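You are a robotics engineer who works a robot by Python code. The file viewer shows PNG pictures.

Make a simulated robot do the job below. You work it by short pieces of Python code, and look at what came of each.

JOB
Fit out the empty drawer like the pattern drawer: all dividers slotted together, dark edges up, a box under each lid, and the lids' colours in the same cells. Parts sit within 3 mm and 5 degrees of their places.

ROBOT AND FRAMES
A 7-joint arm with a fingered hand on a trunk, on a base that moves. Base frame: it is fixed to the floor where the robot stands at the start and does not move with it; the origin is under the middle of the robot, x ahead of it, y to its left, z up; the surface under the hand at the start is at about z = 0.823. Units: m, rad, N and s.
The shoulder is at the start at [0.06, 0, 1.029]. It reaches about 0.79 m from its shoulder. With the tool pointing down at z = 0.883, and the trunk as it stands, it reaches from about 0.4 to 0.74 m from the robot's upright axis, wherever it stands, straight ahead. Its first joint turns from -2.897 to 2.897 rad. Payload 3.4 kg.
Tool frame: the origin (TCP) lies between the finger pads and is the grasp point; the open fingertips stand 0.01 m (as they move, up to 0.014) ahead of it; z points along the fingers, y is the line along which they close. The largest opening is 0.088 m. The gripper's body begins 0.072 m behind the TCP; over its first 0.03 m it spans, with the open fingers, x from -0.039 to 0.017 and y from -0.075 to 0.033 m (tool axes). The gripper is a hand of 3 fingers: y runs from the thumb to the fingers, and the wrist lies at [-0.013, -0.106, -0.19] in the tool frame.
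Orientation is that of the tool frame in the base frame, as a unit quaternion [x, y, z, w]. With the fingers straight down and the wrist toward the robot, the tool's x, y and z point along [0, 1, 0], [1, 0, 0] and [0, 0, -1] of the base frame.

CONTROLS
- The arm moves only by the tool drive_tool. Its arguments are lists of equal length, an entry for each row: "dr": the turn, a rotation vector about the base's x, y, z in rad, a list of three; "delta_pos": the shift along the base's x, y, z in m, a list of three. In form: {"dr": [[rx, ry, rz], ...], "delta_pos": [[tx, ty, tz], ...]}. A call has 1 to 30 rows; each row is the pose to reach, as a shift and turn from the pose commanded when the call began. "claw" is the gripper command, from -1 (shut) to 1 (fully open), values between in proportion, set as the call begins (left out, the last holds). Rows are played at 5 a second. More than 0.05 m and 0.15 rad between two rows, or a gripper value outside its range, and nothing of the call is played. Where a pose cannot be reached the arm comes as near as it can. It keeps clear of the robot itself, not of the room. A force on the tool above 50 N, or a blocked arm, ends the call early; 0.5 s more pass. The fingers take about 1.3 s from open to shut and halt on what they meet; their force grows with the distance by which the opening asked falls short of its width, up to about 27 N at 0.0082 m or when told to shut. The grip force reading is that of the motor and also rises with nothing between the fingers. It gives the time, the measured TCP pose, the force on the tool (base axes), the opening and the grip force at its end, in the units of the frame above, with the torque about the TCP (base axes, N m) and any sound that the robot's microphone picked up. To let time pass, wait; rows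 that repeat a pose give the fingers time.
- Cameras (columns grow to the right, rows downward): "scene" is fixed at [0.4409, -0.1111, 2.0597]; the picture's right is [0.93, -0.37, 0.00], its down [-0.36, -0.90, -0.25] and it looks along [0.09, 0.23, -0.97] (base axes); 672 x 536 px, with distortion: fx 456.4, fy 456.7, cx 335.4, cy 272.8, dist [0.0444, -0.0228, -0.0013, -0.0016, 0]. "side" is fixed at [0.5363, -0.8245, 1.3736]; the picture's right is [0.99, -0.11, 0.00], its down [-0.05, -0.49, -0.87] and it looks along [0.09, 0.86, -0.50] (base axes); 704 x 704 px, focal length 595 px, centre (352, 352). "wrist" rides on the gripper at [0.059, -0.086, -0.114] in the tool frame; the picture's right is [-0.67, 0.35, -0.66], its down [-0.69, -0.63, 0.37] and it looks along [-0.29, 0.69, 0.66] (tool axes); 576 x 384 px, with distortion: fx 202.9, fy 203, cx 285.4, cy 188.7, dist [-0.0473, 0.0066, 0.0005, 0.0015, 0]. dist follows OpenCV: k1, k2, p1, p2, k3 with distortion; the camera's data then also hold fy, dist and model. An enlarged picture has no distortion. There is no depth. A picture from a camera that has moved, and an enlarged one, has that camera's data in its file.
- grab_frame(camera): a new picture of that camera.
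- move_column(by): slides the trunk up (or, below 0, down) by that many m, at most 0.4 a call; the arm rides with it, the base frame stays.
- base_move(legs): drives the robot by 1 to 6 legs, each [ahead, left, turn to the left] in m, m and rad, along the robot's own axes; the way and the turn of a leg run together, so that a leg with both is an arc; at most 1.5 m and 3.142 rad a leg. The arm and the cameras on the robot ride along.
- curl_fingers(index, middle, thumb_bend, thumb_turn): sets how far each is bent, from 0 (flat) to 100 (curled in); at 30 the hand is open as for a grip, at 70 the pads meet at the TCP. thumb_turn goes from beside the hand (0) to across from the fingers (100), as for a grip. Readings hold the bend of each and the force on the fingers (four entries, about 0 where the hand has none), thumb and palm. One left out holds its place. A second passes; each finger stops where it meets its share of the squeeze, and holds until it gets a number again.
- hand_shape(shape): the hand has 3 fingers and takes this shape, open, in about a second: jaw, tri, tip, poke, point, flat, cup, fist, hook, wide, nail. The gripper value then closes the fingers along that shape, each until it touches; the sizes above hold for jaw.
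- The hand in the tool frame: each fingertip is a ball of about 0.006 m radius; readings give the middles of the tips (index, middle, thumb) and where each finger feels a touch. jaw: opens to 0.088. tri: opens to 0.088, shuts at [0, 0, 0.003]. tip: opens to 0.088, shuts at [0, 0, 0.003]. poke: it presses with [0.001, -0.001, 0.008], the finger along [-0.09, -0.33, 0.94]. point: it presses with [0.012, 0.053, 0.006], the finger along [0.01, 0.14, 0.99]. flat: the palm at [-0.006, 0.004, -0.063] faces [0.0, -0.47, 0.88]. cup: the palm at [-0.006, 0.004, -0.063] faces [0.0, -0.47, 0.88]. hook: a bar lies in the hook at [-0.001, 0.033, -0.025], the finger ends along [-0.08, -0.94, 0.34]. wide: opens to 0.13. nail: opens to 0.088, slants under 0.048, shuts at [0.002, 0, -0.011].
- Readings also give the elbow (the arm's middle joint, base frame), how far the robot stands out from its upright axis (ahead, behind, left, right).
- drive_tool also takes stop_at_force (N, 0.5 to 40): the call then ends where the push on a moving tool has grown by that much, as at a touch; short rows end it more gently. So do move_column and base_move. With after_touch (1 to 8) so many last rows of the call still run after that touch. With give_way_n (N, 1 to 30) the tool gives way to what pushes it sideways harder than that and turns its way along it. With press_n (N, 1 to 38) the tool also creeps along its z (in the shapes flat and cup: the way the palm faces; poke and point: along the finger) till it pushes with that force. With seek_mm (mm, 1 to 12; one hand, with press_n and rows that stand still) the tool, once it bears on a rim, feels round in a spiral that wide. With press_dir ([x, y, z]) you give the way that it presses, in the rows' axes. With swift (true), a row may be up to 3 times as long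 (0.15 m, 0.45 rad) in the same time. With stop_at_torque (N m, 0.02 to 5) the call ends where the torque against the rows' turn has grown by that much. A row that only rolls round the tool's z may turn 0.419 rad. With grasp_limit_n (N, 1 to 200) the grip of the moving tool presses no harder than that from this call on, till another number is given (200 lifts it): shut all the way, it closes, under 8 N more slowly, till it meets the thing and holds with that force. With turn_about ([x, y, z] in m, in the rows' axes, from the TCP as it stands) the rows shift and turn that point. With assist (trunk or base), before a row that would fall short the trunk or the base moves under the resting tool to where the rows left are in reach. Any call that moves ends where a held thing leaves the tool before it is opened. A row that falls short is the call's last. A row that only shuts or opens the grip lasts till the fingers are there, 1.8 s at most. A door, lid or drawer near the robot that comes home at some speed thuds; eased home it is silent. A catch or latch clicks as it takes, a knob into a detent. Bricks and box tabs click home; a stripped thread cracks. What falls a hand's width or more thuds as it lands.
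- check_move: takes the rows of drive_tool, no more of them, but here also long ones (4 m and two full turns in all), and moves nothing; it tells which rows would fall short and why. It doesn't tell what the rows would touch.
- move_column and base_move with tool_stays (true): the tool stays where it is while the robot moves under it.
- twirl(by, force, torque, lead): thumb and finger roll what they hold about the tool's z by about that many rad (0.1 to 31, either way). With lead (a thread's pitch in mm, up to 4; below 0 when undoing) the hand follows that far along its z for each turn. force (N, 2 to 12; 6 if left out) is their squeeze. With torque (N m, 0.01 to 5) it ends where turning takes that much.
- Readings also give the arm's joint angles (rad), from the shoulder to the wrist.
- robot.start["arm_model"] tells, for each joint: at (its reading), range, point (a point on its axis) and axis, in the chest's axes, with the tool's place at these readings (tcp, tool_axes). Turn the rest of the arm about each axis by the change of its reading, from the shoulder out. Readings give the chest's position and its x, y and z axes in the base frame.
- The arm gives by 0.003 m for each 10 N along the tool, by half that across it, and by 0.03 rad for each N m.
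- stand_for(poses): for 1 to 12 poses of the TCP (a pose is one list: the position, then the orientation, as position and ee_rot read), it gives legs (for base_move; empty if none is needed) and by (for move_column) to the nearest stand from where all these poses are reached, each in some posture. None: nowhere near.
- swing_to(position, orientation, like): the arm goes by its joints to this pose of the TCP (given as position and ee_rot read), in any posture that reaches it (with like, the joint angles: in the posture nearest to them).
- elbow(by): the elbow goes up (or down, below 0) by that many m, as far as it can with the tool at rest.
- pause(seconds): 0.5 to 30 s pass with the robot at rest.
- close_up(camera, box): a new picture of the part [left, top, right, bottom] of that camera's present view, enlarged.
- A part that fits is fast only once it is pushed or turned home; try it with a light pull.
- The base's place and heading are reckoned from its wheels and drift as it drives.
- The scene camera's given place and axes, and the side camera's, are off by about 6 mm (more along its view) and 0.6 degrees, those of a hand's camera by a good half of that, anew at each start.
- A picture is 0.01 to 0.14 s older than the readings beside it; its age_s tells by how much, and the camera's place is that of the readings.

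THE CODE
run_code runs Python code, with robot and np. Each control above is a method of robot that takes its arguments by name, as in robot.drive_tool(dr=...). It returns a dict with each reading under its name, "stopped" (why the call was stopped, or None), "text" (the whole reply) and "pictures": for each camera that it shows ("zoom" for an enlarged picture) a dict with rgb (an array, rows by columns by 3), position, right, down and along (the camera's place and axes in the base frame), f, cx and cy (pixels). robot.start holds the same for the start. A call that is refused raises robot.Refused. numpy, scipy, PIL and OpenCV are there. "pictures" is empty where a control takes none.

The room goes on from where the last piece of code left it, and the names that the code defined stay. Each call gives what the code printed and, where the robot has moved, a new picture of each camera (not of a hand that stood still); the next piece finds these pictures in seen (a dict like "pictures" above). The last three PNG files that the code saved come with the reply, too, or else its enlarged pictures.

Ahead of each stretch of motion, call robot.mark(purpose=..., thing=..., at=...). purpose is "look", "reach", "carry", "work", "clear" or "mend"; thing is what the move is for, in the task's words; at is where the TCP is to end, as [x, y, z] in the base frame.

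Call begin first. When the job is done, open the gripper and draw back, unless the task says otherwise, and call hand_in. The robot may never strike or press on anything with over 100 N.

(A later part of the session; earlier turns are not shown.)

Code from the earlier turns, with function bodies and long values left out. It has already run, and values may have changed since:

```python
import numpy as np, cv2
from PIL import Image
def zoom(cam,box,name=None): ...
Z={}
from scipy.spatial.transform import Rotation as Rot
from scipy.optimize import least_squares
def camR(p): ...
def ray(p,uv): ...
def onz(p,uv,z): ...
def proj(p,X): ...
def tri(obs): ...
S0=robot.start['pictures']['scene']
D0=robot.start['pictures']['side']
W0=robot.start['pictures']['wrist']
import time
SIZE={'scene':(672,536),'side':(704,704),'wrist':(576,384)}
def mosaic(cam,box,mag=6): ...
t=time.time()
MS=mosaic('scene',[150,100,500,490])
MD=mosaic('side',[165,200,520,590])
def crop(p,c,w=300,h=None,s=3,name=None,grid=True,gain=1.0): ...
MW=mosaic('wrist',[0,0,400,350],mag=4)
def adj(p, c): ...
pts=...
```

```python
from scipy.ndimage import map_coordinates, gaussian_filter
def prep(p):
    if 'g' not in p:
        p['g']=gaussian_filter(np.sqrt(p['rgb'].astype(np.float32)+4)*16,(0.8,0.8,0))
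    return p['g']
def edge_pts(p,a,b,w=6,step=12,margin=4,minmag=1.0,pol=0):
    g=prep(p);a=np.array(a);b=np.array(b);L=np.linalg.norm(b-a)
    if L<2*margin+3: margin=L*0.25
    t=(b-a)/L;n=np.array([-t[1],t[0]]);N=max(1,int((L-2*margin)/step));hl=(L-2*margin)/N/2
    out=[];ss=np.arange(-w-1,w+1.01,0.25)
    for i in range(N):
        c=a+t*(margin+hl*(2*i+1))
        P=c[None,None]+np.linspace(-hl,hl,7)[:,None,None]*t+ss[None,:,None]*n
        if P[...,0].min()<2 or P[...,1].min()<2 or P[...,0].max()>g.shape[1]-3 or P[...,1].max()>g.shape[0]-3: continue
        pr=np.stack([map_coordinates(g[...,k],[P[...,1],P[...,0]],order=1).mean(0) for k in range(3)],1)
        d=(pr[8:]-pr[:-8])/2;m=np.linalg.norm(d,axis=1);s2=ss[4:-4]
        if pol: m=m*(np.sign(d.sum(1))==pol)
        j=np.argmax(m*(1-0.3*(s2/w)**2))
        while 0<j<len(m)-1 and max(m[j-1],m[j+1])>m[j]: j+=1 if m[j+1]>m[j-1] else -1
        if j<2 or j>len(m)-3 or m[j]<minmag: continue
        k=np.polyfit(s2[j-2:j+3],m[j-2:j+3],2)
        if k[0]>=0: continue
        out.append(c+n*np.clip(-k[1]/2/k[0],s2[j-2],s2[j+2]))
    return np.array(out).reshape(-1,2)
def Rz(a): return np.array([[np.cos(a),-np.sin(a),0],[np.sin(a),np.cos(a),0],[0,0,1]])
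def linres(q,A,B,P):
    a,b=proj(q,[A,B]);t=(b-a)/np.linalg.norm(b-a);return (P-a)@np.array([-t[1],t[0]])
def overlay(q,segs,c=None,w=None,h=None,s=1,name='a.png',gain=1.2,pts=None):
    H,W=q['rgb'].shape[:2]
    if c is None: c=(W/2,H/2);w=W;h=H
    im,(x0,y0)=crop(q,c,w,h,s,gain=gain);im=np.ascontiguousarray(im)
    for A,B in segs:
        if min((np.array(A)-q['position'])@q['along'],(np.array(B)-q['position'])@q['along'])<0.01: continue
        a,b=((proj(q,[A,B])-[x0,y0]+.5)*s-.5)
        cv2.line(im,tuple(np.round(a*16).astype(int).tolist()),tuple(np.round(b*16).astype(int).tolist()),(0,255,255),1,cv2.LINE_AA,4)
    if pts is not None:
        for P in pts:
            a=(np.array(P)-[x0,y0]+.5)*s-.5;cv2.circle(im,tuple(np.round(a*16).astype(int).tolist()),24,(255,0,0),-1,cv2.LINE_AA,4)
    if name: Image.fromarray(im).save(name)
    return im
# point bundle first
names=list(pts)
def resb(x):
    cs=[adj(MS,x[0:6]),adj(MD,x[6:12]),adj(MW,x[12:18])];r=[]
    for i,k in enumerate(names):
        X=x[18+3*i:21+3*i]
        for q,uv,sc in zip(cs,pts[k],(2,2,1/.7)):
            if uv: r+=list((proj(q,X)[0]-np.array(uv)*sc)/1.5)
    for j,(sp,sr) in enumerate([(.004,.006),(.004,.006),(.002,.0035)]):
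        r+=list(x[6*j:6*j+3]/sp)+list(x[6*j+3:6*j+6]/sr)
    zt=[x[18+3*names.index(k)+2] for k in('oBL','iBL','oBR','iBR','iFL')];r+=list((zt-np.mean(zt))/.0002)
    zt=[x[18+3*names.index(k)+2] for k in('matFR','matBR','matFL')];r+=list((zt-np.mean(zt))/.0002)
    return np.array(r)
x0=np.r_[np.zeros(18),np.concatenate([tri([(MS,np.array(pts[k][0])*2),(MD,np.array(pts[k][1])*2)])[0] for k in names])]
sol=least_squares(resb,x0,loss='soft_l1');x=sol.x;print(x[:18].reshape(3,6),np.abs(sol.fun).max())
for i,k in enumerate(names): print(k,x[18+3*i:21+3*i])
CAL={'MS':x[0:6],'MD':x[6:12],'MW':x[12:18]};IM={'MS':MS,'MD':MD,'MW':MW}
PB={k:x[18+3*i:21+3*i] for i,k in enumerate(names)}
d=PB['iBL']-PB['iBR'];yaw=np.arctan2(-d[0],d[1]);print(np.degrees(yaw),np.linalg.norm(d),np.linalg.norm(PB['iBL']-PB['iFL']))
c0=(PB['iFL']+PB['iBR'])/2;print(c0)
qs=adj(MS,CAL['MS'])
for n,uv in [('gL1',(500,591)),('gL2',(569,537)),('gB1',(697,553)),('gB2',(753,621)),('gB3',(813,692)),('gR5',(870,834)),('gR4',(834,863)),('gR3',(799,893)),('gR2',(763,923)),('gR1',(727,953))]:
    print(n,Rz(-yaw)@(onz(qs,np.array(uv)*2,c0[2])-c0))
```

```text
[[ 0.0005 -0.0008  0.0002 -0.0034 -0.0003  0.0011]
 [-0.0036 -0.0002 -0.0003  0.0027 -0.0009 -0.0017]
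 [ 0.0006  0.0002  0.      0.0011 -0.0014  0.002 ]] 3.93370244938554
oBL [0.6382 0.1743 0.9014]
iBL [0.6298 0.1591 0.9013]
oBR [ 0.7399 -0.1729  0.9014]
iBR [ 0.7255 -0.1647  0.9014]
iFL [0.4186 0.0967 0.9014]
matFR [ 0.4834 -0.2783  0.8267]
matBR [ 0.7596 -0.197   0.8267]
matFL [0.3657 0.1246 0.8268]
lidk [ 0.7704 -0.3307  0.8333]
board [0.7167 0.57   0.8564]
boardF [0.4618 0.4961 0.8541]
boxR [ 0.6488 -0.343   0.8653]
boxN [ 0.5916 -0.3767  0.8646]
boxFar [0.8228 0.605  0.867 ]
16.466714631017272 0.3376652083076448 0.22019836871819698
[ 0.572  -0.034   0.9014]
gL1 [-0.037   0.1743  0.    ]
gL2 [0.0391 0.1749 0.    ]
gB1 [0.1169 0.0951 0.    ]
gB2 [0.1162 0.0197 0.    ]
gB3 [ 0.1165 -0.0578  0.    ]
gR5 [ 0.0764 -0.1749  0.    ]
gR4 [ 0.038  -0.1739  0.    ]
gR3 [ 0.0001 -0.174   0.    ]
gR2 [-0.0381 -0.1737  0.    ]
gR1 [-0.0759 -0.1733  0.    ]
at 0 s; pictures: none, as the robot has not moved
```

```python
PD=dict(x=c0[0],y=c0[1],zt=c0[2],yaw=yaw,Du=.2215,Dv=.338,t=.0105,hin=.064,hout=.0745,gw=.007,gd=.0055,pu=.076,c1=.095,c2=.019,c3=-.057,
        mu0=-.132,mu1=.157,mv0=-.21,mv1=.21)
def Wd(P,u,v,z): return np.array([P['x'],P['y'],P['zt']])+Rz(P['yaw'])@np.array([u,v,z])
def drawer_segs(P):
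    S=[];a=P['Du']/2;b=P['Dv']/2;t=P['t'];g=P['gw']/2;gd=P['gd'];W=lambda *k:Wd(P,*k);h=-P['hin']
    cs=[P['c1'],P['c2'],P['c3']];pu=P['pu']
    def add(n,A,B,v): S.append((n,W(*A),W(*B),v))
    add('oB',(a+t,b+t,0),(a+t,-b-t,0),'SDW');add('oL',(-a,b+t,0),(a+t,b+t,0),'SDW');add('oR',(-a,-b-t,0),(a+t,-b-t,0),'SDW')
    e=[b]+[k for c in cs for k in(c+g,c-g)]+[-b]
    for i in range(4):
        add('iB%d'%i,(a,e[2*i],0),(a,e[2*i+1],0),'SDW')
        add('iF%d'%i,(-a,e[2*i],0),(-a,e[2*i+1],0),'SW' if i<2 else 'W')
    e=[-a,-pu/2-g,-pu/2+g,pu/2-g,pu/2+g,a]
    for i in range(3): add('iL%d'%i,(e[2*i],b,0),(e[2*i+1],b,0),'SDW')
    rs=[-pu,-pu/2,0,pu/2,pu];e=[-a]+[k for c in rs for k in(c-g,c+g)]+[a]
    for i in range(6): add('iR%d'%i,(e[2*i],-b,0),(e[2*i+1],-b,0),'SW')
    for i,c in enumerate(cs):
        for s in(1,-1):
            add('gBv%d%d'%(i,s),(a,c+s*g,-.004),(a,c+s*g,h+.004),'SDW')
            add('gBt%d%d'%(i,s),(a,c+s*g,0),(a+gd,c+s*g,0),'SD')
            add('gFt%d%d'%(i,s),(-a,c+s*g,0),(-a-gd*.8,c+s*g,0),'DW')
        add('gBe%d'%i,(a+gd,c-g,0),(a+gd,c+g,0),'SD')
    for i,c in enumerate((-pu/2,pu/2)):
        for s in(1,-1):
            add('gLv%d%d'%(i,s),(c+s*g,b,-.004),(c+s*g,b,h+.004),'SDW')
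            add('gLt%d%d'%(i,s),(c+s*g,b,0),(c+s*g,b+gd,0),'SW')
        add('gLe%d'%i,(c-g,b+gd,0),(c+g,b+gd,0),'SDW')
    for i,c in enumerate(rs):
        for s in(1,-1):
            add('gRv%d%d'%(i,s),(c+s*g,-b,-.004),(c+s*g,-b,h+.004),'W')
            add('gRt%d%d'%(i,s),(c+s*g,-b,0),(c+s*g,-b-gd,0),'S')
        add('gRe%d'%i,(c-g,-b-gd,0),(c+g,-b-gd,0),'S')
    ho=-P['hout']
    add('vBR',(a+t,-b-t,0),(a+t,-b-t,ho),'D');add('bR',(-a,-b-t,ho),(a+t,-b-t,ho),'D')
    add('fB',(a,b,h),(a,-.08,h),'D');add('fL',(-.07,b,h),(a,b,h),'D')
    add('mR',(P['mu0'],P['mv0'],ho),(P['mu1'],P['mv0'],ho),'SD');add('mF',(P['mu0'],P['mv0'],ho),(P['mu0'],-.1,ho),'SDW');add('mF2',(P['mu0'],.06,ho),(P['mu0'],P['mv1'],ho),'SD')
    add('mL',(P['mu0'],P['mv1'],ho),(P['mu1'],P['mv1'],ho),'S')
    return S
for k in('matFR','matBR','matFL'): print(Rz(-yaw)@(PB[k]-c0))
PD.update(mu0=(Rz(-yaw)@(PB['matFR']-c0))[0],mu1=(Rz(-yaw)@(PB['matBR']-c0))[0],mv0=(Rz(-yaw)@(PB['matFR']-c0))[1],mv1=(Rz(-yaw)@(PB['matFL']-c0))[1])
KEY={'S':'MS','D':'MD','W':'MW'}
def measure(S,w,step=14):
    M=[]
    for L,k in KEY.items():
        q=adj(IM[k],CAL[k]);prep(IM[k]);q['g']=IM[k]['g']
        for i,(n,A,B,v) in enumerate(S):
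            if L in v:
                a,b=proj(q,[A,B]);P=edge_pts(q,a,b,w=w,step=step)
                if len(P): M.append((k,i,P))
    return M
def fit_drawer(M):
    ks=list(PD)
    def res(x):
        P=dict(zip(ks,x[18:]));S=drawer_segs(P);Q={k:adj(IM[k],x[6*j:6*j+6]) for j,k in enumerate(('MS','MD','MW'))}
        r=[linres(Q[k],S[i][1],S[i][2],Pt)/.5 for k,i,Pt in M]
        for j,(sp,sr) in enumerate([(.004,.006),(.004,.006),(.002,.0035)]):
            r+=[x[6*j:6*j+3]/sp,x[6*j+3:6*j+6]/sr]
        return np.concatenate(r)
    x0=np.r_[CAL['MS'],CAL['MD'],CAL['MW'],[PD[k] for k in ks]]
    s=least_squares(res,x0,loss='cauchy',x_scale=1e-3)
    for j,k in enumerate(('MS','MD','MW')): CAL[k]=s.x[6*j:6*j+6]
    PD.update(zip(ks,s.x[18:]));print(np.median(np.abs(s.fun))*.5,len(s.fun))
for w in(7,4,3):
    M=measure(drawer_segs(PD),w);fit_drawer(M)
print({k:round(float(v),5) for k,v in PD.items()});print(CAL)
S=drawer_segs(PD)
overlay(adj(MS,CAL['MS']),[(s[1],s[2]) for s in S if 'S' in s[3]],(1300,1500),1150,1200,1,'a.png')
overlay(adj(MD,CAL['MD']),[(s[1],s[2]) for s in S if 'D' in s[3]],(1020,1280),1600,1350,.8,'b.png')
overlay(adj(MW,CAL['MW']),[(s[1],s[2]) for s in S if 'W' in s[3]],(600,730),1200,1050,1,'c.png');
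```

```text
[-0.1543 -0.2091 -0.0747]
[ 0.1337 -0.2095 -0.0747]
[-0.1529  0.2106 -0.0747]
0.09944312940244594 1519
0.1348393199026165 1543
0.09541469341194805 1499
{'x': 0.56919, 'y': -0.03466, 'zt': 0.90038, 'yaw': 0.28435, 'Du': 0.22184, 'Dv': 0.33786, 't': 0.01189, 'hin': 0.06539, 'hout': 0.0759, 'gw': 0.00666, 'gd': 0.00691, 'pu': 0.07594, 'c1': 0.09584, 'c2': 0.01989, 'c3': -0.05607, 'mu0': -0.15473, 'mu1': -204.16972, 'mv0': -0.21008, 'mv1': 0.20989}
{'MS': array([ 0.0014,  0.0026, -0.0013, -0.0067,  0.0024,  0.0027]), 'MD': array([-0.0048, -0.0018,  0.001 ,  0.0008,  0.001 , -0.0007]), 'MW': array([ 0.0002, -0.0001,  0.0001, -0.0001,  0.0039,  0.0007])}
at 0 s; pictures: a.png, b.png, c.png
```

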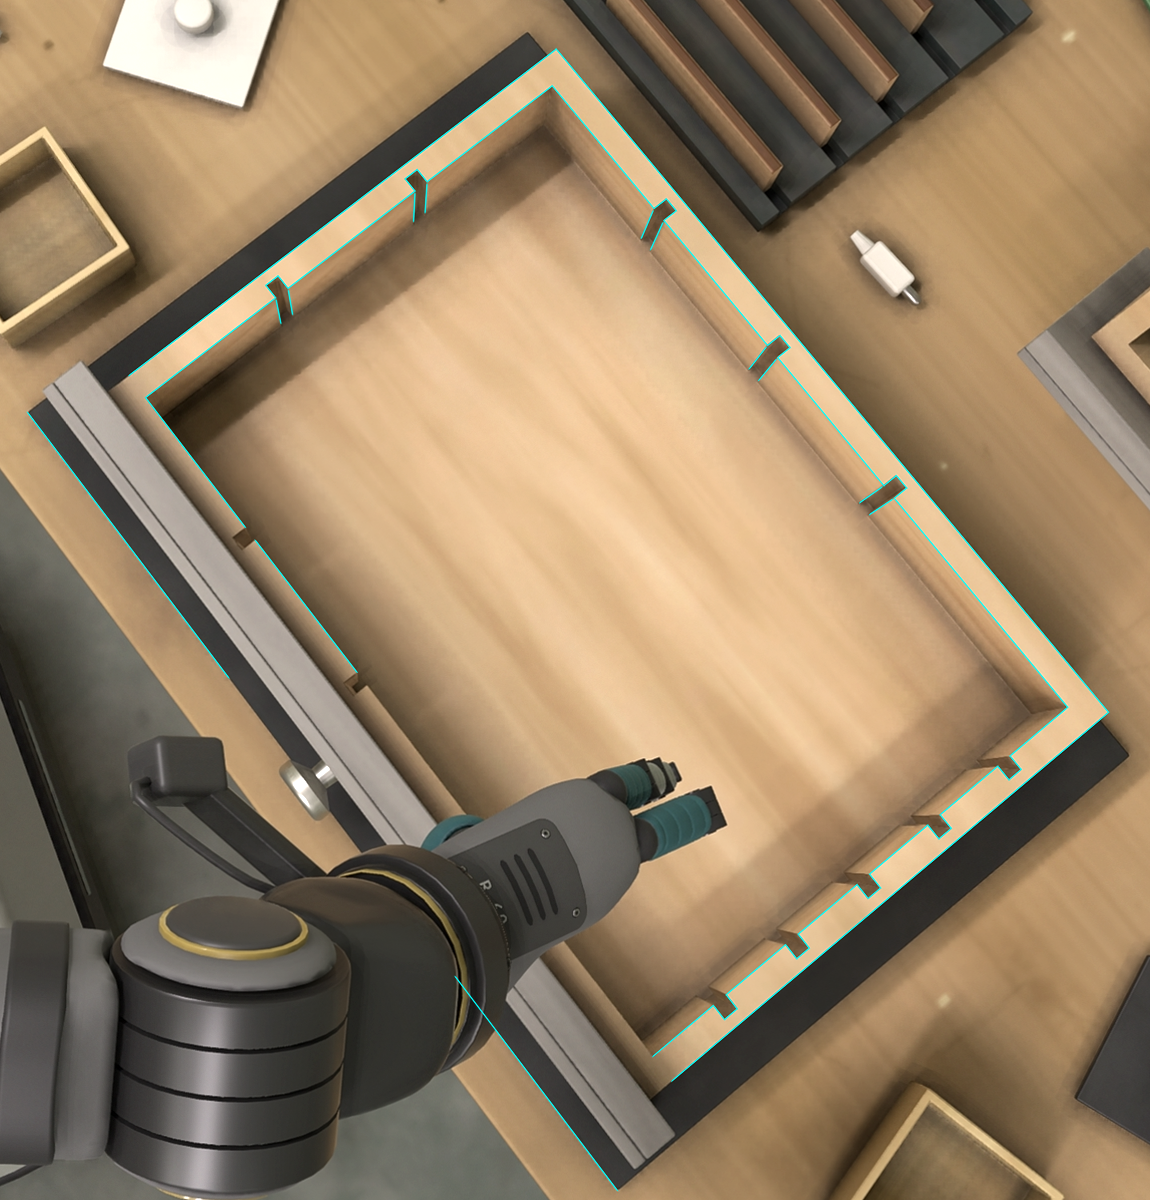

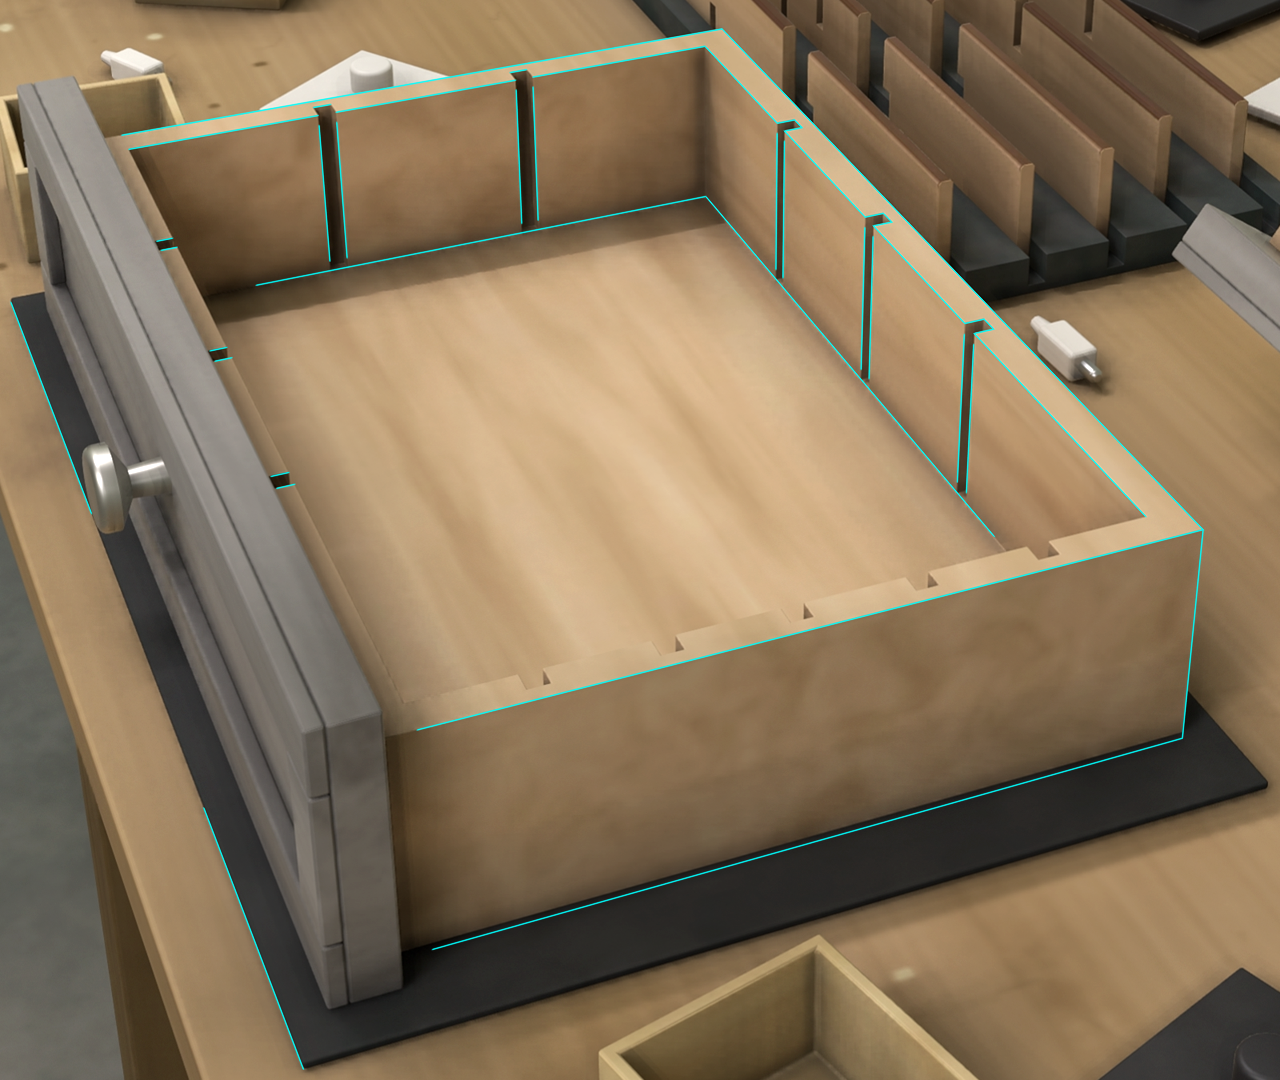

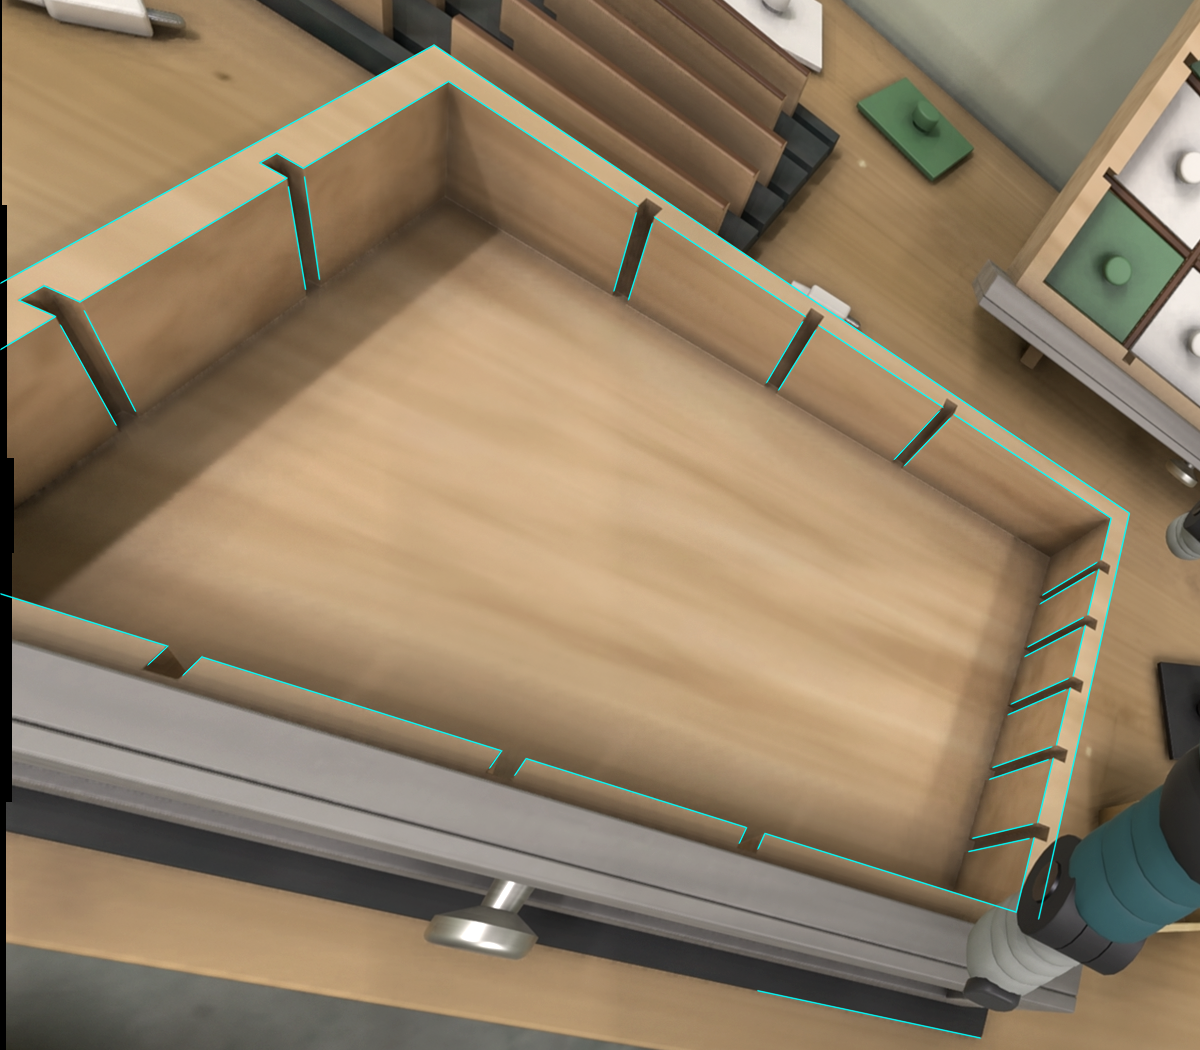

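```python
PD['mu1']=.1337
QS=adj(MS,CAL['MS']);QD=adj(MD,CAL['MD']);QW=adj(MW,CAL['MW'])
def loc(X,P=None):
    P=P or PD;return Rz(-P['yaw'])@(np.array(X)-[P['x'],P['y'],P['zt']])
cs=lambda uv:np.array(uv)/1.4+[1350-420,720-430]
cd=lambda uv:np.array(uv)/1.3+[1380-480,680-350]
E={'L5':[((429,48),(528,45)),((1094,804),(1133,523))],'L4':[((349,102),(426,60)),((1014,866),(1009,547))],
'C3':[((246,129),(301,60)),((674,627),(640,358))],'C2':[((167,185),(196,76)),((595,687),(520,379))],'C1':[((86,242),(88,92)),((514,749),(398,401))],
'S3':[((727,685),(685,397)),((964,963),(915,599))],'S2':[((647,747),(563,419)),((883,1027),(786,626))],'S1':[((565,809),(439,442)),((802,1090),(653,652))]}
for k,v in E.items():
    X=[tri([(QS,cs(a)),(QD,cd(b))]) for a,b in v]
    print(k,loc(X[0][0]),loc(X[1][0]),np.linalg.norm(X[0][0]-X[1][0]).round(4),X[0][1],X[1][1])
crop(MD,cd((850,680)),w=330,h=300,s=3.5,name='a.png',gain=1.5)
crop(MS,cs((620,720)),w=280,h=260,s=4,name='b.png',gain=1.5)
crop(MD,(1500,2000),w=1150,h=620,s=1.1,name='c.png',gain=1.6);
```

```text
L5 [ 0.3065  0.439  -0.0274] [ 0.3071  0.0967 -0.0281] 0.3423 [0.39, 0.39] [0.07, 0.07]
L4 [ 0.2731  0.44   -0.0277] [ 0.2731  0.0968 -0.028 ] 0.3432 [0.08, 0.08] [0.03, 0.03]
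C3 [ 0.239   0.4536 -0.0274] [ 0.2394  0.227  -0.0282] 0.2266 [0.3, 0.3] [0.09, 0.09]
C2 [ 0.2055  0.4538 -0.0276] [ 0.2057  0.227  -0.0281] 0.2268 [0.17, 0.17] [0.17, 0.17]
C1 [ 0.1716  0.454  -0.0276] [ 0.1716  0.2268 -0.028 ] 0.2272 [0.04, 0.04] [0.12, 0.12]
S3 [ 0.2398  0.2011 -0.028 ] [ 0.2395  0.0822 -0.0281] 0.1189 [0.28, 0.28] [0.1, 0.1]
S2 [ 0.2056  0.2007 -0.0277] [ 0.2057  0.0821 -0.0283] 0.1187 [0.37, 0.37] [0.22, 0.22]
S1 [ 0.1716  0.2008 -0.0279] [ 0.1719  0.0823 -0.0282] 0.1186 [0.25, 0.25] [0.05, 0.05]
at 0 s; pictures: a.png, b.png, c.png
```

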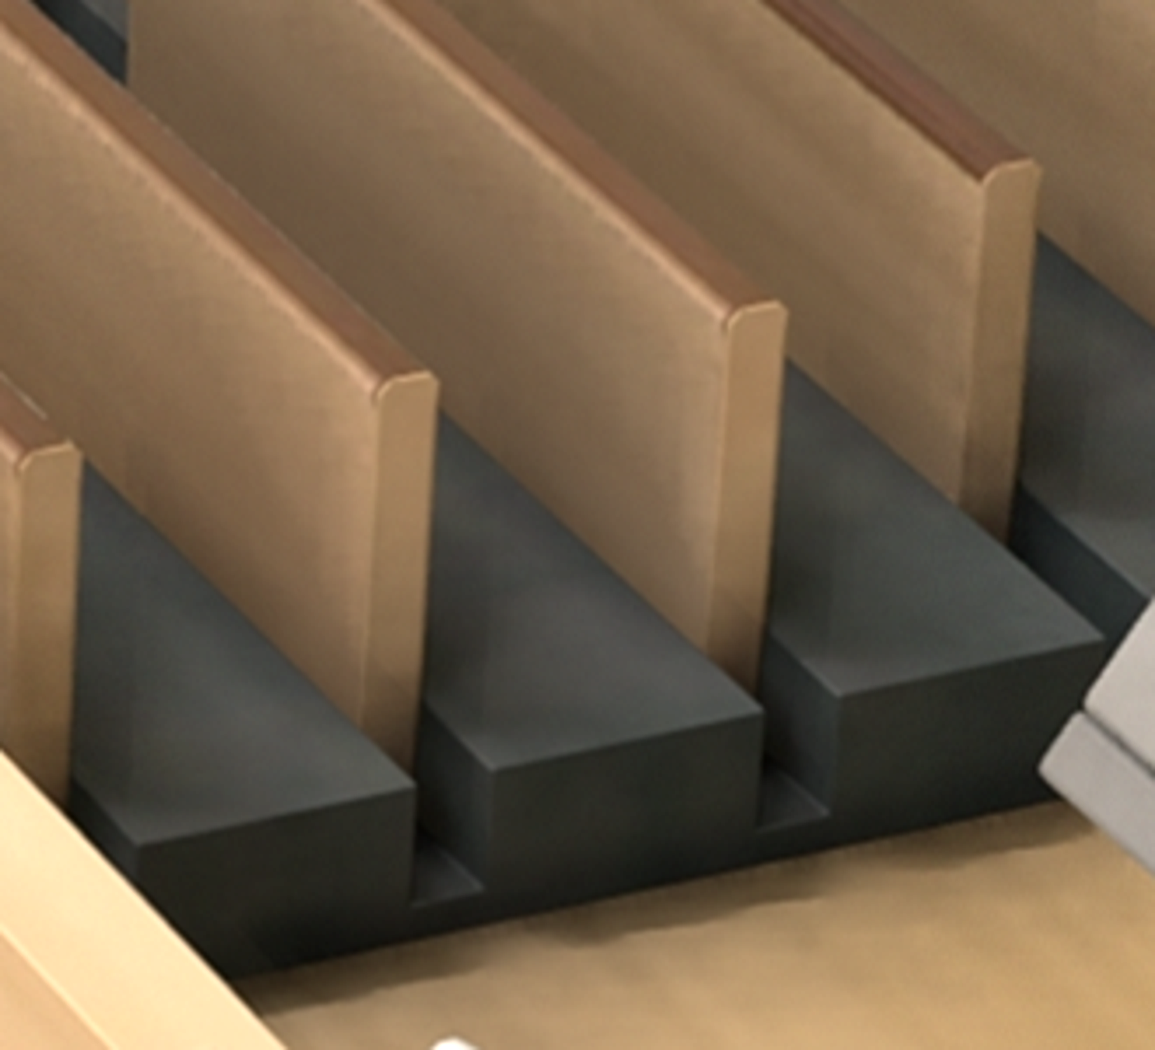

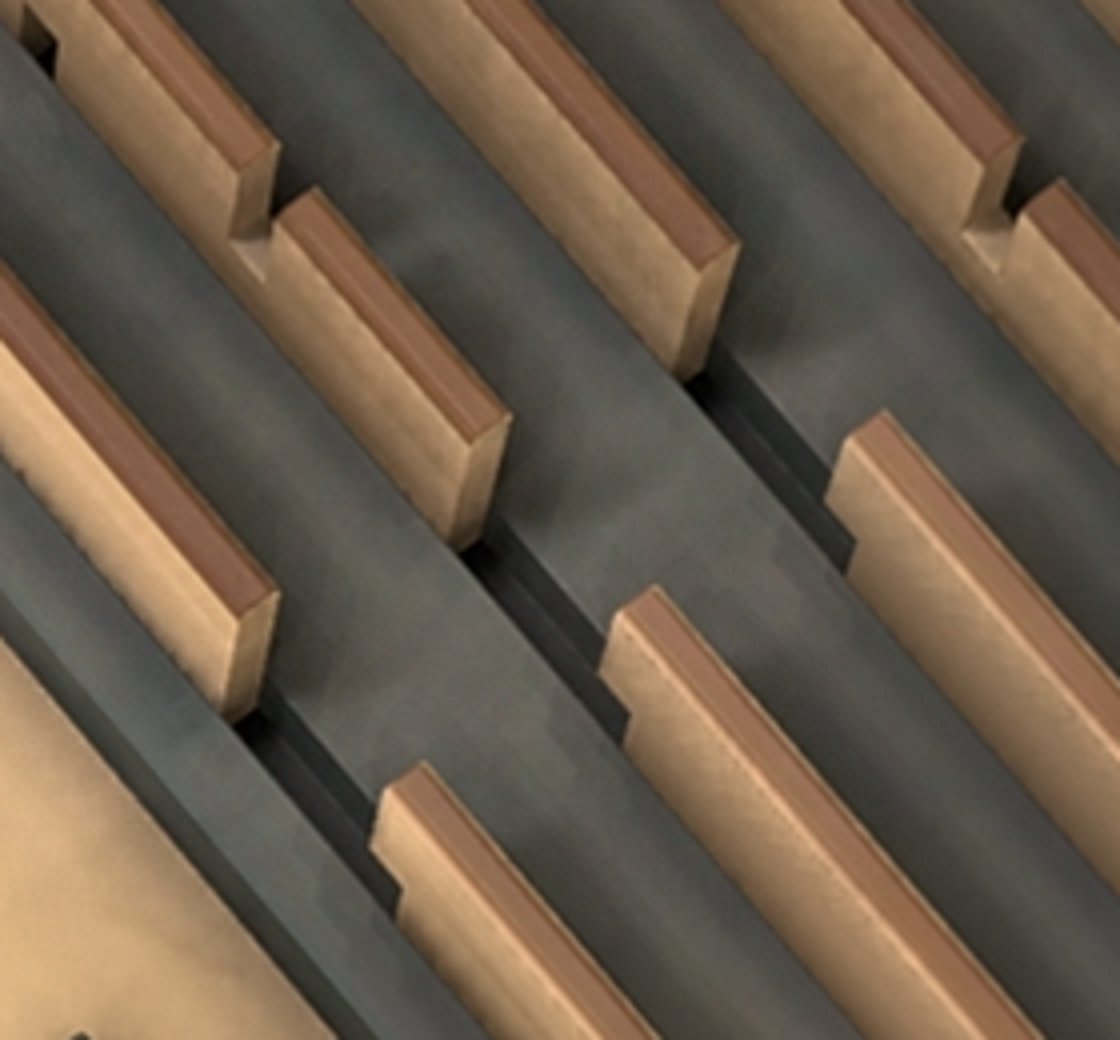

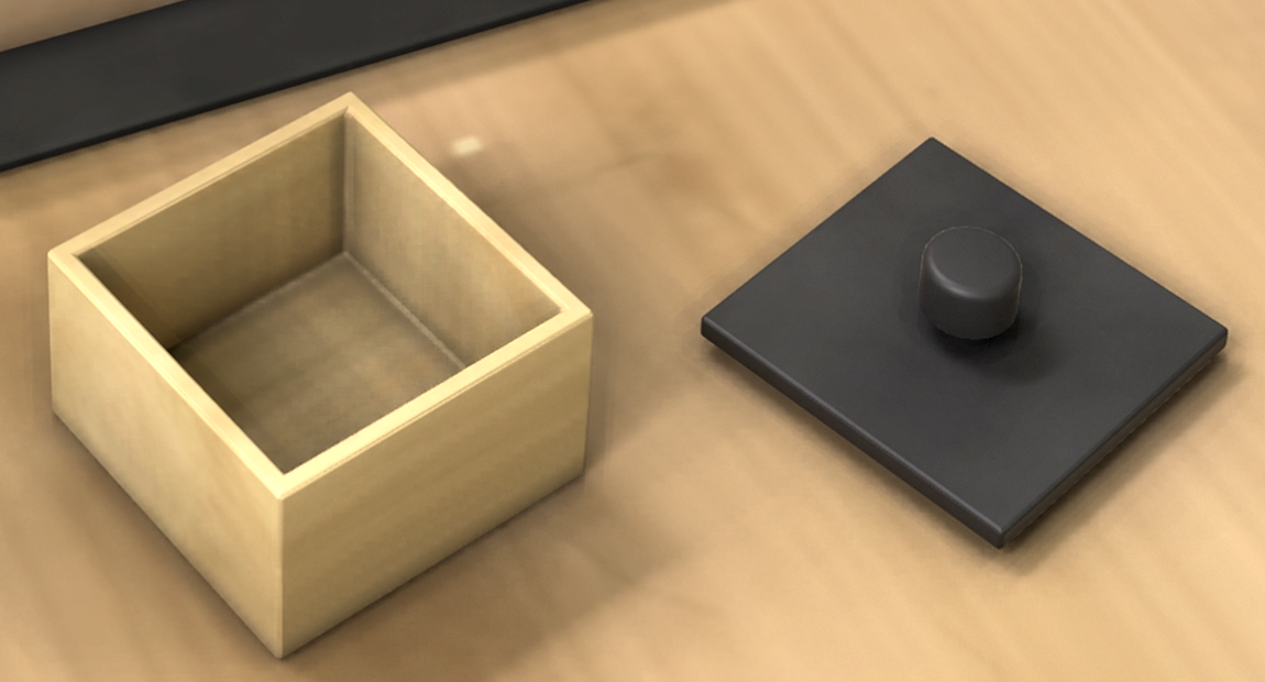

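```python
Z['u1']=zoom('side',[0,330,374,704],'a.png')
p=zoom('side',[380,480,704,704]);Image.fromarray(np.clip(p['rgb']*1.8,0,255).astype(np.uint8)).save('b.png')
Z['u3']=zoom('scene',[0,270,330,536],'c.png')
S0c=adj(S0,CAL['MS']);D0c=adj(D0,CAL['MD']);W0c=adj(W0,CAL['MW'])
print('table front edge',loc(onz(QS,(4,420),.8244)),loc(onz(QS,(1454,2338),.8244)),'back',loc(onz(QS,(1340,4),.8244)),loc(onz(QS,(2094,820),.8244)))
print('origin',loc([0,0,0]))
print('chest corner',tri([(S0c,(199,322)),(D0c,(99,333))]))
def qtool(yawy,tilt=0):
    y=np.array([np.cos(yawy),np.sin(yawy),0]);z=np.array([0,0,-1.]);x=np.cross(y,z)
    R=np.stack([x,y,z],1)
    return Rot.from_matrix(R)*Rot.from_rotvec([-tilt,0,0])
print(qtool(0).as_quat(),qtool(0,.3).apply([0,0,1]))
Y=PD['yaw']
def pose(u,v,z,a=0,tilt=0): return list(Wd(PD,u,v,z))+list(qtool(Y+a,tilt).as_quat())
for n,ps in [('L5',[pose(.307,.268,-.04)]),('lidfar',[pose(.405,.155,-.06)]),('div',[pose(.307,.268,-.04),pose(-.038,0,-.03),pose(.038,0,-.03),pose(.172,.34,-.04),pose(-.076,-.11,-.03),pose(0,.096,-.03,np.pi/2),pose(0,-.056,-.03,np.pi/2)]),('div2',[pose(.307,.268,-.04),pose(-.038,0,-.03),pose(.038,0,-.03),pose(.172,.34,-.04),pose(-.076,-.11,-.03),pose(0,.096,-.03,-np.pi/2),pose(0,-.056,-.03,-np.pi/2)])]:
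    print(n,robot.stand_for(poses=[[float(k) for k in p] for p in ps]))
```

```text
table front edge [-0.1825  0.7911 -0.076 ] [-0.1794 -0.3131 -0.076 ] back [ 0.4802  0.5666 -0.076 ] [ 0.4819  0.007  -0.076 ]
origin [-0.5366  0.1929 -0.9004]
chest corner (array([0.174 , 0.1805, 0.8672]), [1.51, 1.51])
[0.7071 0.7071 0.     0.    ] [ 0.2955  0.     -0.9553]
L5 {'stopped': None, 'text': 'legs: [[0.3, 0.075, 0.0]]\nby: -0.2', 'legs': [[0.3, 0.075, 0.0]], 'by': -0.2, 'pictures': {}}
lidfar {'stopped': None, 'text': 'legs: [[0.375, 0.0, 0.0], [0.0, 0.0, 0.262]]\nby: -0.2', 'legs': [[0.375, 0.0, 0.0], [0.0, 0.0, 0.262]], 'by': -0.2, 'pictures': {}}
div {'stopped': None, 'text': 'legs: [[0.3, 0.075, 0.0], [0.0, 0.0, 0.262]]\nby: -0.2', 'legs': [[0.3, 0.075, 0.0], [0.0, 0.0, 0.262]], 'by': -0.2, 'pictures': {}}
div2 {'stopped': None, 'text': 'legs: [[0.225, 0.075, 0.0]]\nby: -0.2', 'legs': [[0.225, 0.075, 0.0]], 'by': -0.2, 'pictures': {}}
at 0 s; pictures: scene, wrist, side, a.png, b.png, c.png
```

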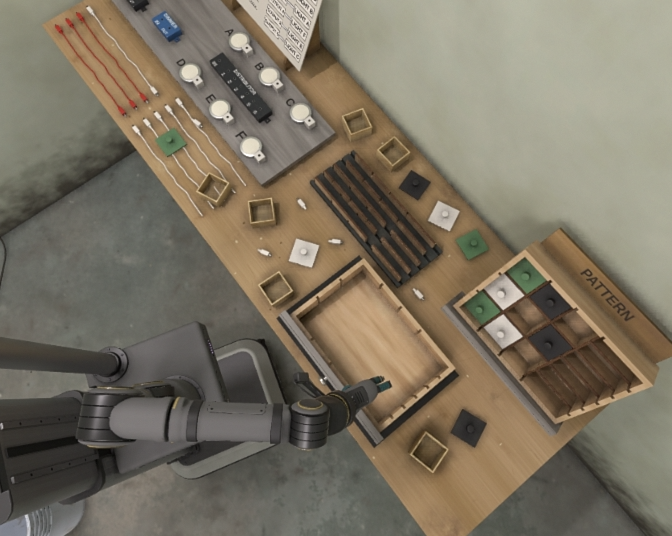

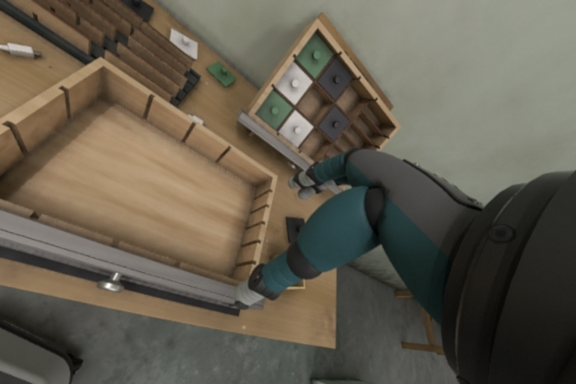

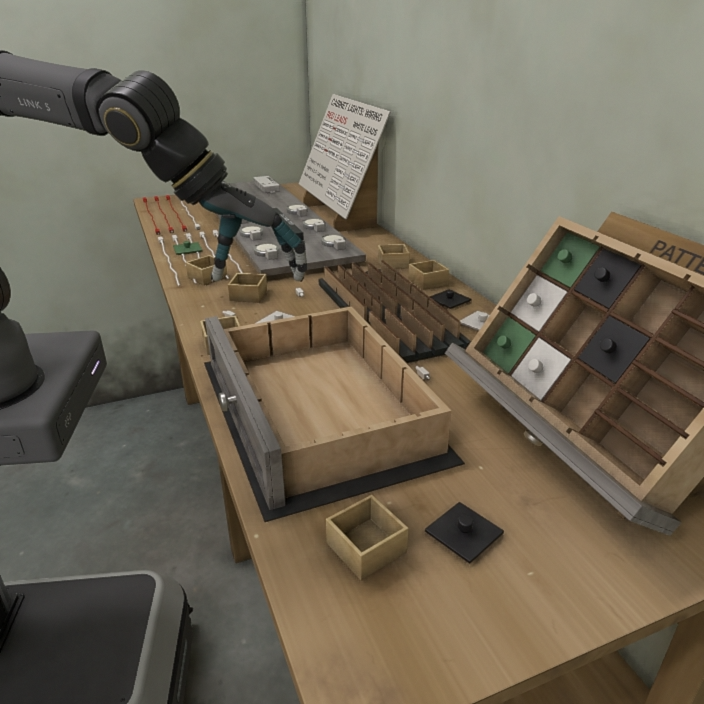

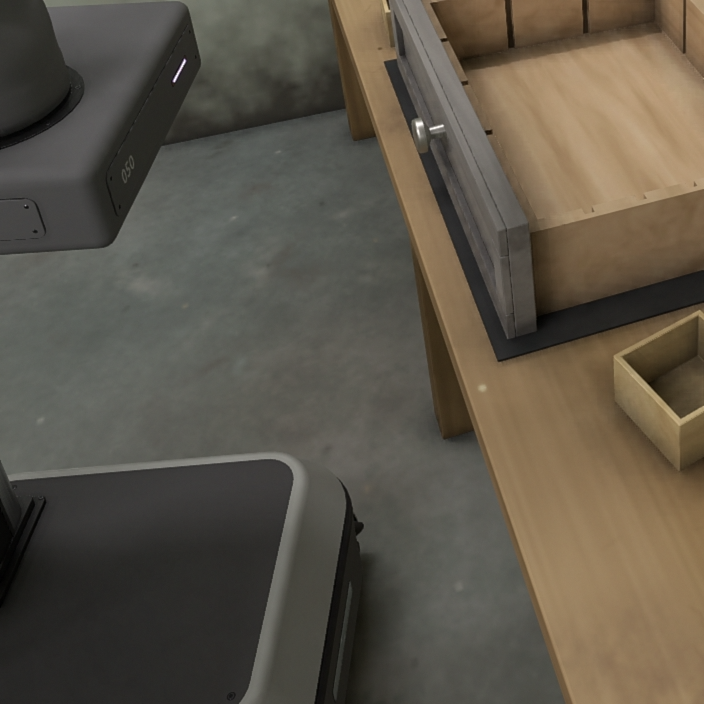

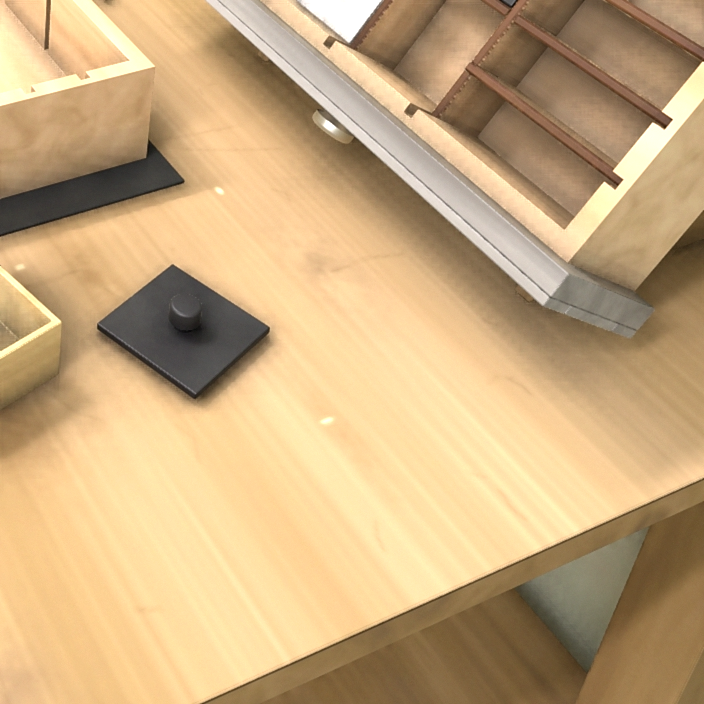

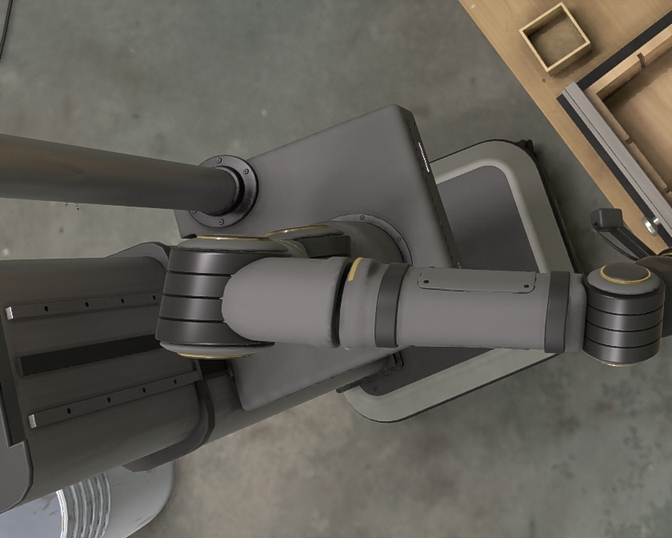

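```python
uz=Z['u1'];uzc=adj(uz,CAL['MD'])
print('leg foot',loc(onz(uzc,(443,438),0)),loc(onz(uzc,(474,432),0)),'leg2',loc(onz(uzc,(353,140),0)))
s3=adj(Z['u3'],CAL['MS'])
print('base corner',tri([(s3,(505,143)),(uzc,(290,457))]))
print('chest bottom/top near corner',onz(uzc,(103,180),.87), 'front x', [ (z,onz(uzc,(108,247),z)) for z in(.78,.79,.8,.81)])
print('knob',loc(tri([(QS,(1024,1692)),(QD,(346,1216))])[0]))
print('panel',loc(tri([(QS,(806,1262)),(QD,(312,702))])[0]),loc(tri([(QS,(1398,2036)),(QD,(694,1498))])[0]),loc(tri([(QS,(1364,2068)),(QD,(598,1520))])[0]))
ZT=-.076
BX={'b1':[(574,48),(638,28),(665,81),(601,103)],'b2':[(678,153),(732,110),(779,158),(724,201)],'b3':[(137,277),(176,218),(237,249),(200,307)],
'b4':[(291,302),(363,294),(374,360),(301,370)],'b5':[(322,557),(385,514),(428,571),(366,615)],'b6':[(777,1061),(824,993),(893,1047),(847,1116)]}
LD={'k1':[(745,257),(781,210),(842,245),(803,299)],'w1':[(833,360),(864,303),(929,334),(898,393)],'g1':[(917,420),(978,388),(1017,447),(955,478)],
'w2':[(414,482),(437,416),(506,434),(484,502)],'g2':[(17,121),(73,86),(110,130),(56,173)],'k2':[(901,997),(937,926),(1008,971),(973,1041)]}
OB={}
def sq_init(c,z):
    P=np.array([loc(onz(QS,np.array(k)*2,PD['zt']+z)) for k in c]);m=P.mean(0)
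    e=[P[(i+1)%4]-P[i] for i in range(4)];a=np.angle(sum(np.exp(4j*np.arctan2(k[1],k[0])) for k in e))/4
    return [m[0],m[1],z,a,np.mean([np.linalg.norm(k) for k in e])]
def sq_segs(o,inset=0,dz=0):
    h=o[4]/2-inset;C=[Wd(PD,*(np.array(o[:3])+[0,0,dz]+Rz(o[3])@np.array([a*h,b*h,0]))) for a,b in((1,1),(-1,1),(-1,-1),(1,-1))]
    return [(C[i],C[(i+1)%4]) for i in range(4)]
for k,c in BX.items(): OB[k]=sq_init(c,ZT+.040)
for k,c in LD.items(): OB[k]=sq_init(c,ZT+.008)
for k,o in OB.items(): print(k,np.round(o[:3],4),round(np.degrees(o[3]),1),round(o[4],4))
for n,a,b in [('b6 top',(847,1116),(592,1069)),('b6 top',(893,1047),(731,985)),('k2 top',(1008,971),(1020,994)),('k2 knob',(960,985),(904,963)),('w2 knob',(459,455),(342,343)),('g2 knob',(58,123),(66,127)),('g2 corner',(56,173),(32,158)),('k1 knob',(796,248),(857,275)),('b3',(200,307),(108,196))]:
    X,e=tri([(QS,np.array(a)*2),(QD,np.array(b)*2)]);print(n,loc(X),e)
S=[s for k,o in OB.items() for s in sq_segs(o)]
overlay(QD,S,s=.55,name='a.png');
```

```text
leg foot [-0.118   0.4789 -0.9004] [-0.0714  0.4721 -0.9004] leg2 [-0.119   1.3436 -0.9004]
base corner (array([0.1836, 0.186 , 0.2249]), [17.35, 17.35])
chest bottom/top near corner [ 0.1856 -0.1079  0.87  ] front x [(0.78, array([ 0.1575, -0.0744,  0.78  ])), (0.79, array([ 0.1638, -0.087 ,  0.79  ])), (0.8, array([ 0.1701, -0.0996,  0.8   ])), (0.81, array([ 0.1764, -0.1123,  0.81  ]))]
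knob [-0.159   0.0005 -0.0272]
panel [-0.1235  0.1938  0.0194] [-0.1239 -0.1947  0.0193] [-0.1427 -0.1953  0.0202]
b1 [ 0.3769  0.5234 -0.036 ] -16.3 0.0658
b2 [ 0.3977  0.3828 -0.036 ] 2.1 0.0686
b3 [-0.0733  0.611  -0.036 ] 24.2 0.0676
b4 [-0.0068  0.4711 -0.036 ] -29.1 0.0675
b5 [-0.1062  0.2685 -0.036 ] -1.3 0.0665
b6 [-0.0534 -0.2923 -0.036 ] 14.3 0.0675
k1 [ 0.3945  0.2758 -0.068 ] 15.9 0.0672
w1 [ 0.3969  0.1499 -0.068 ] 23.0 0.0676
g1 [ 0.4033  0.0364 -0.068 ] -10.0 0.0663
w2 [ 0.0164  0.3089 -0.068 ] 35.5 0.0677
g2 [-0.0856  0.8237 -0.068 ] 1.3 0.0671
k2 [ 0.0654 -0.3193 -0.068 ] 20.5 0.0672
b6 top [-0.0767 -0.3342 -0.038 ] [0.04, 0.04]
b6 top [-0.0124 -0.3178 -0.0372] [0.32, 0.32]
k2 top [ 0.1079 -0.34   -0.0685] [0.12, 0.12]
k2 knob [ 0.0654 -0.3196 -0.054 ] [0.28, 0.28]
w2 knob [ 0.0157  0.3078 -0.0528] [0.24, 0.24]
g2 knob [-0.0877  0.8205 -0.0528] [0.7, 0.7]
g2 corner [-0.1211  0.7846 -0.0645] [1.89, 1.89]
k1 knob [ 0.3933  0.2737 -0.053 ] [0.21, 0.21]
b3 [-0.091   0.5603 -0.023 ] [0.9, 0.9]
at 0 s; pictures: a.png
```

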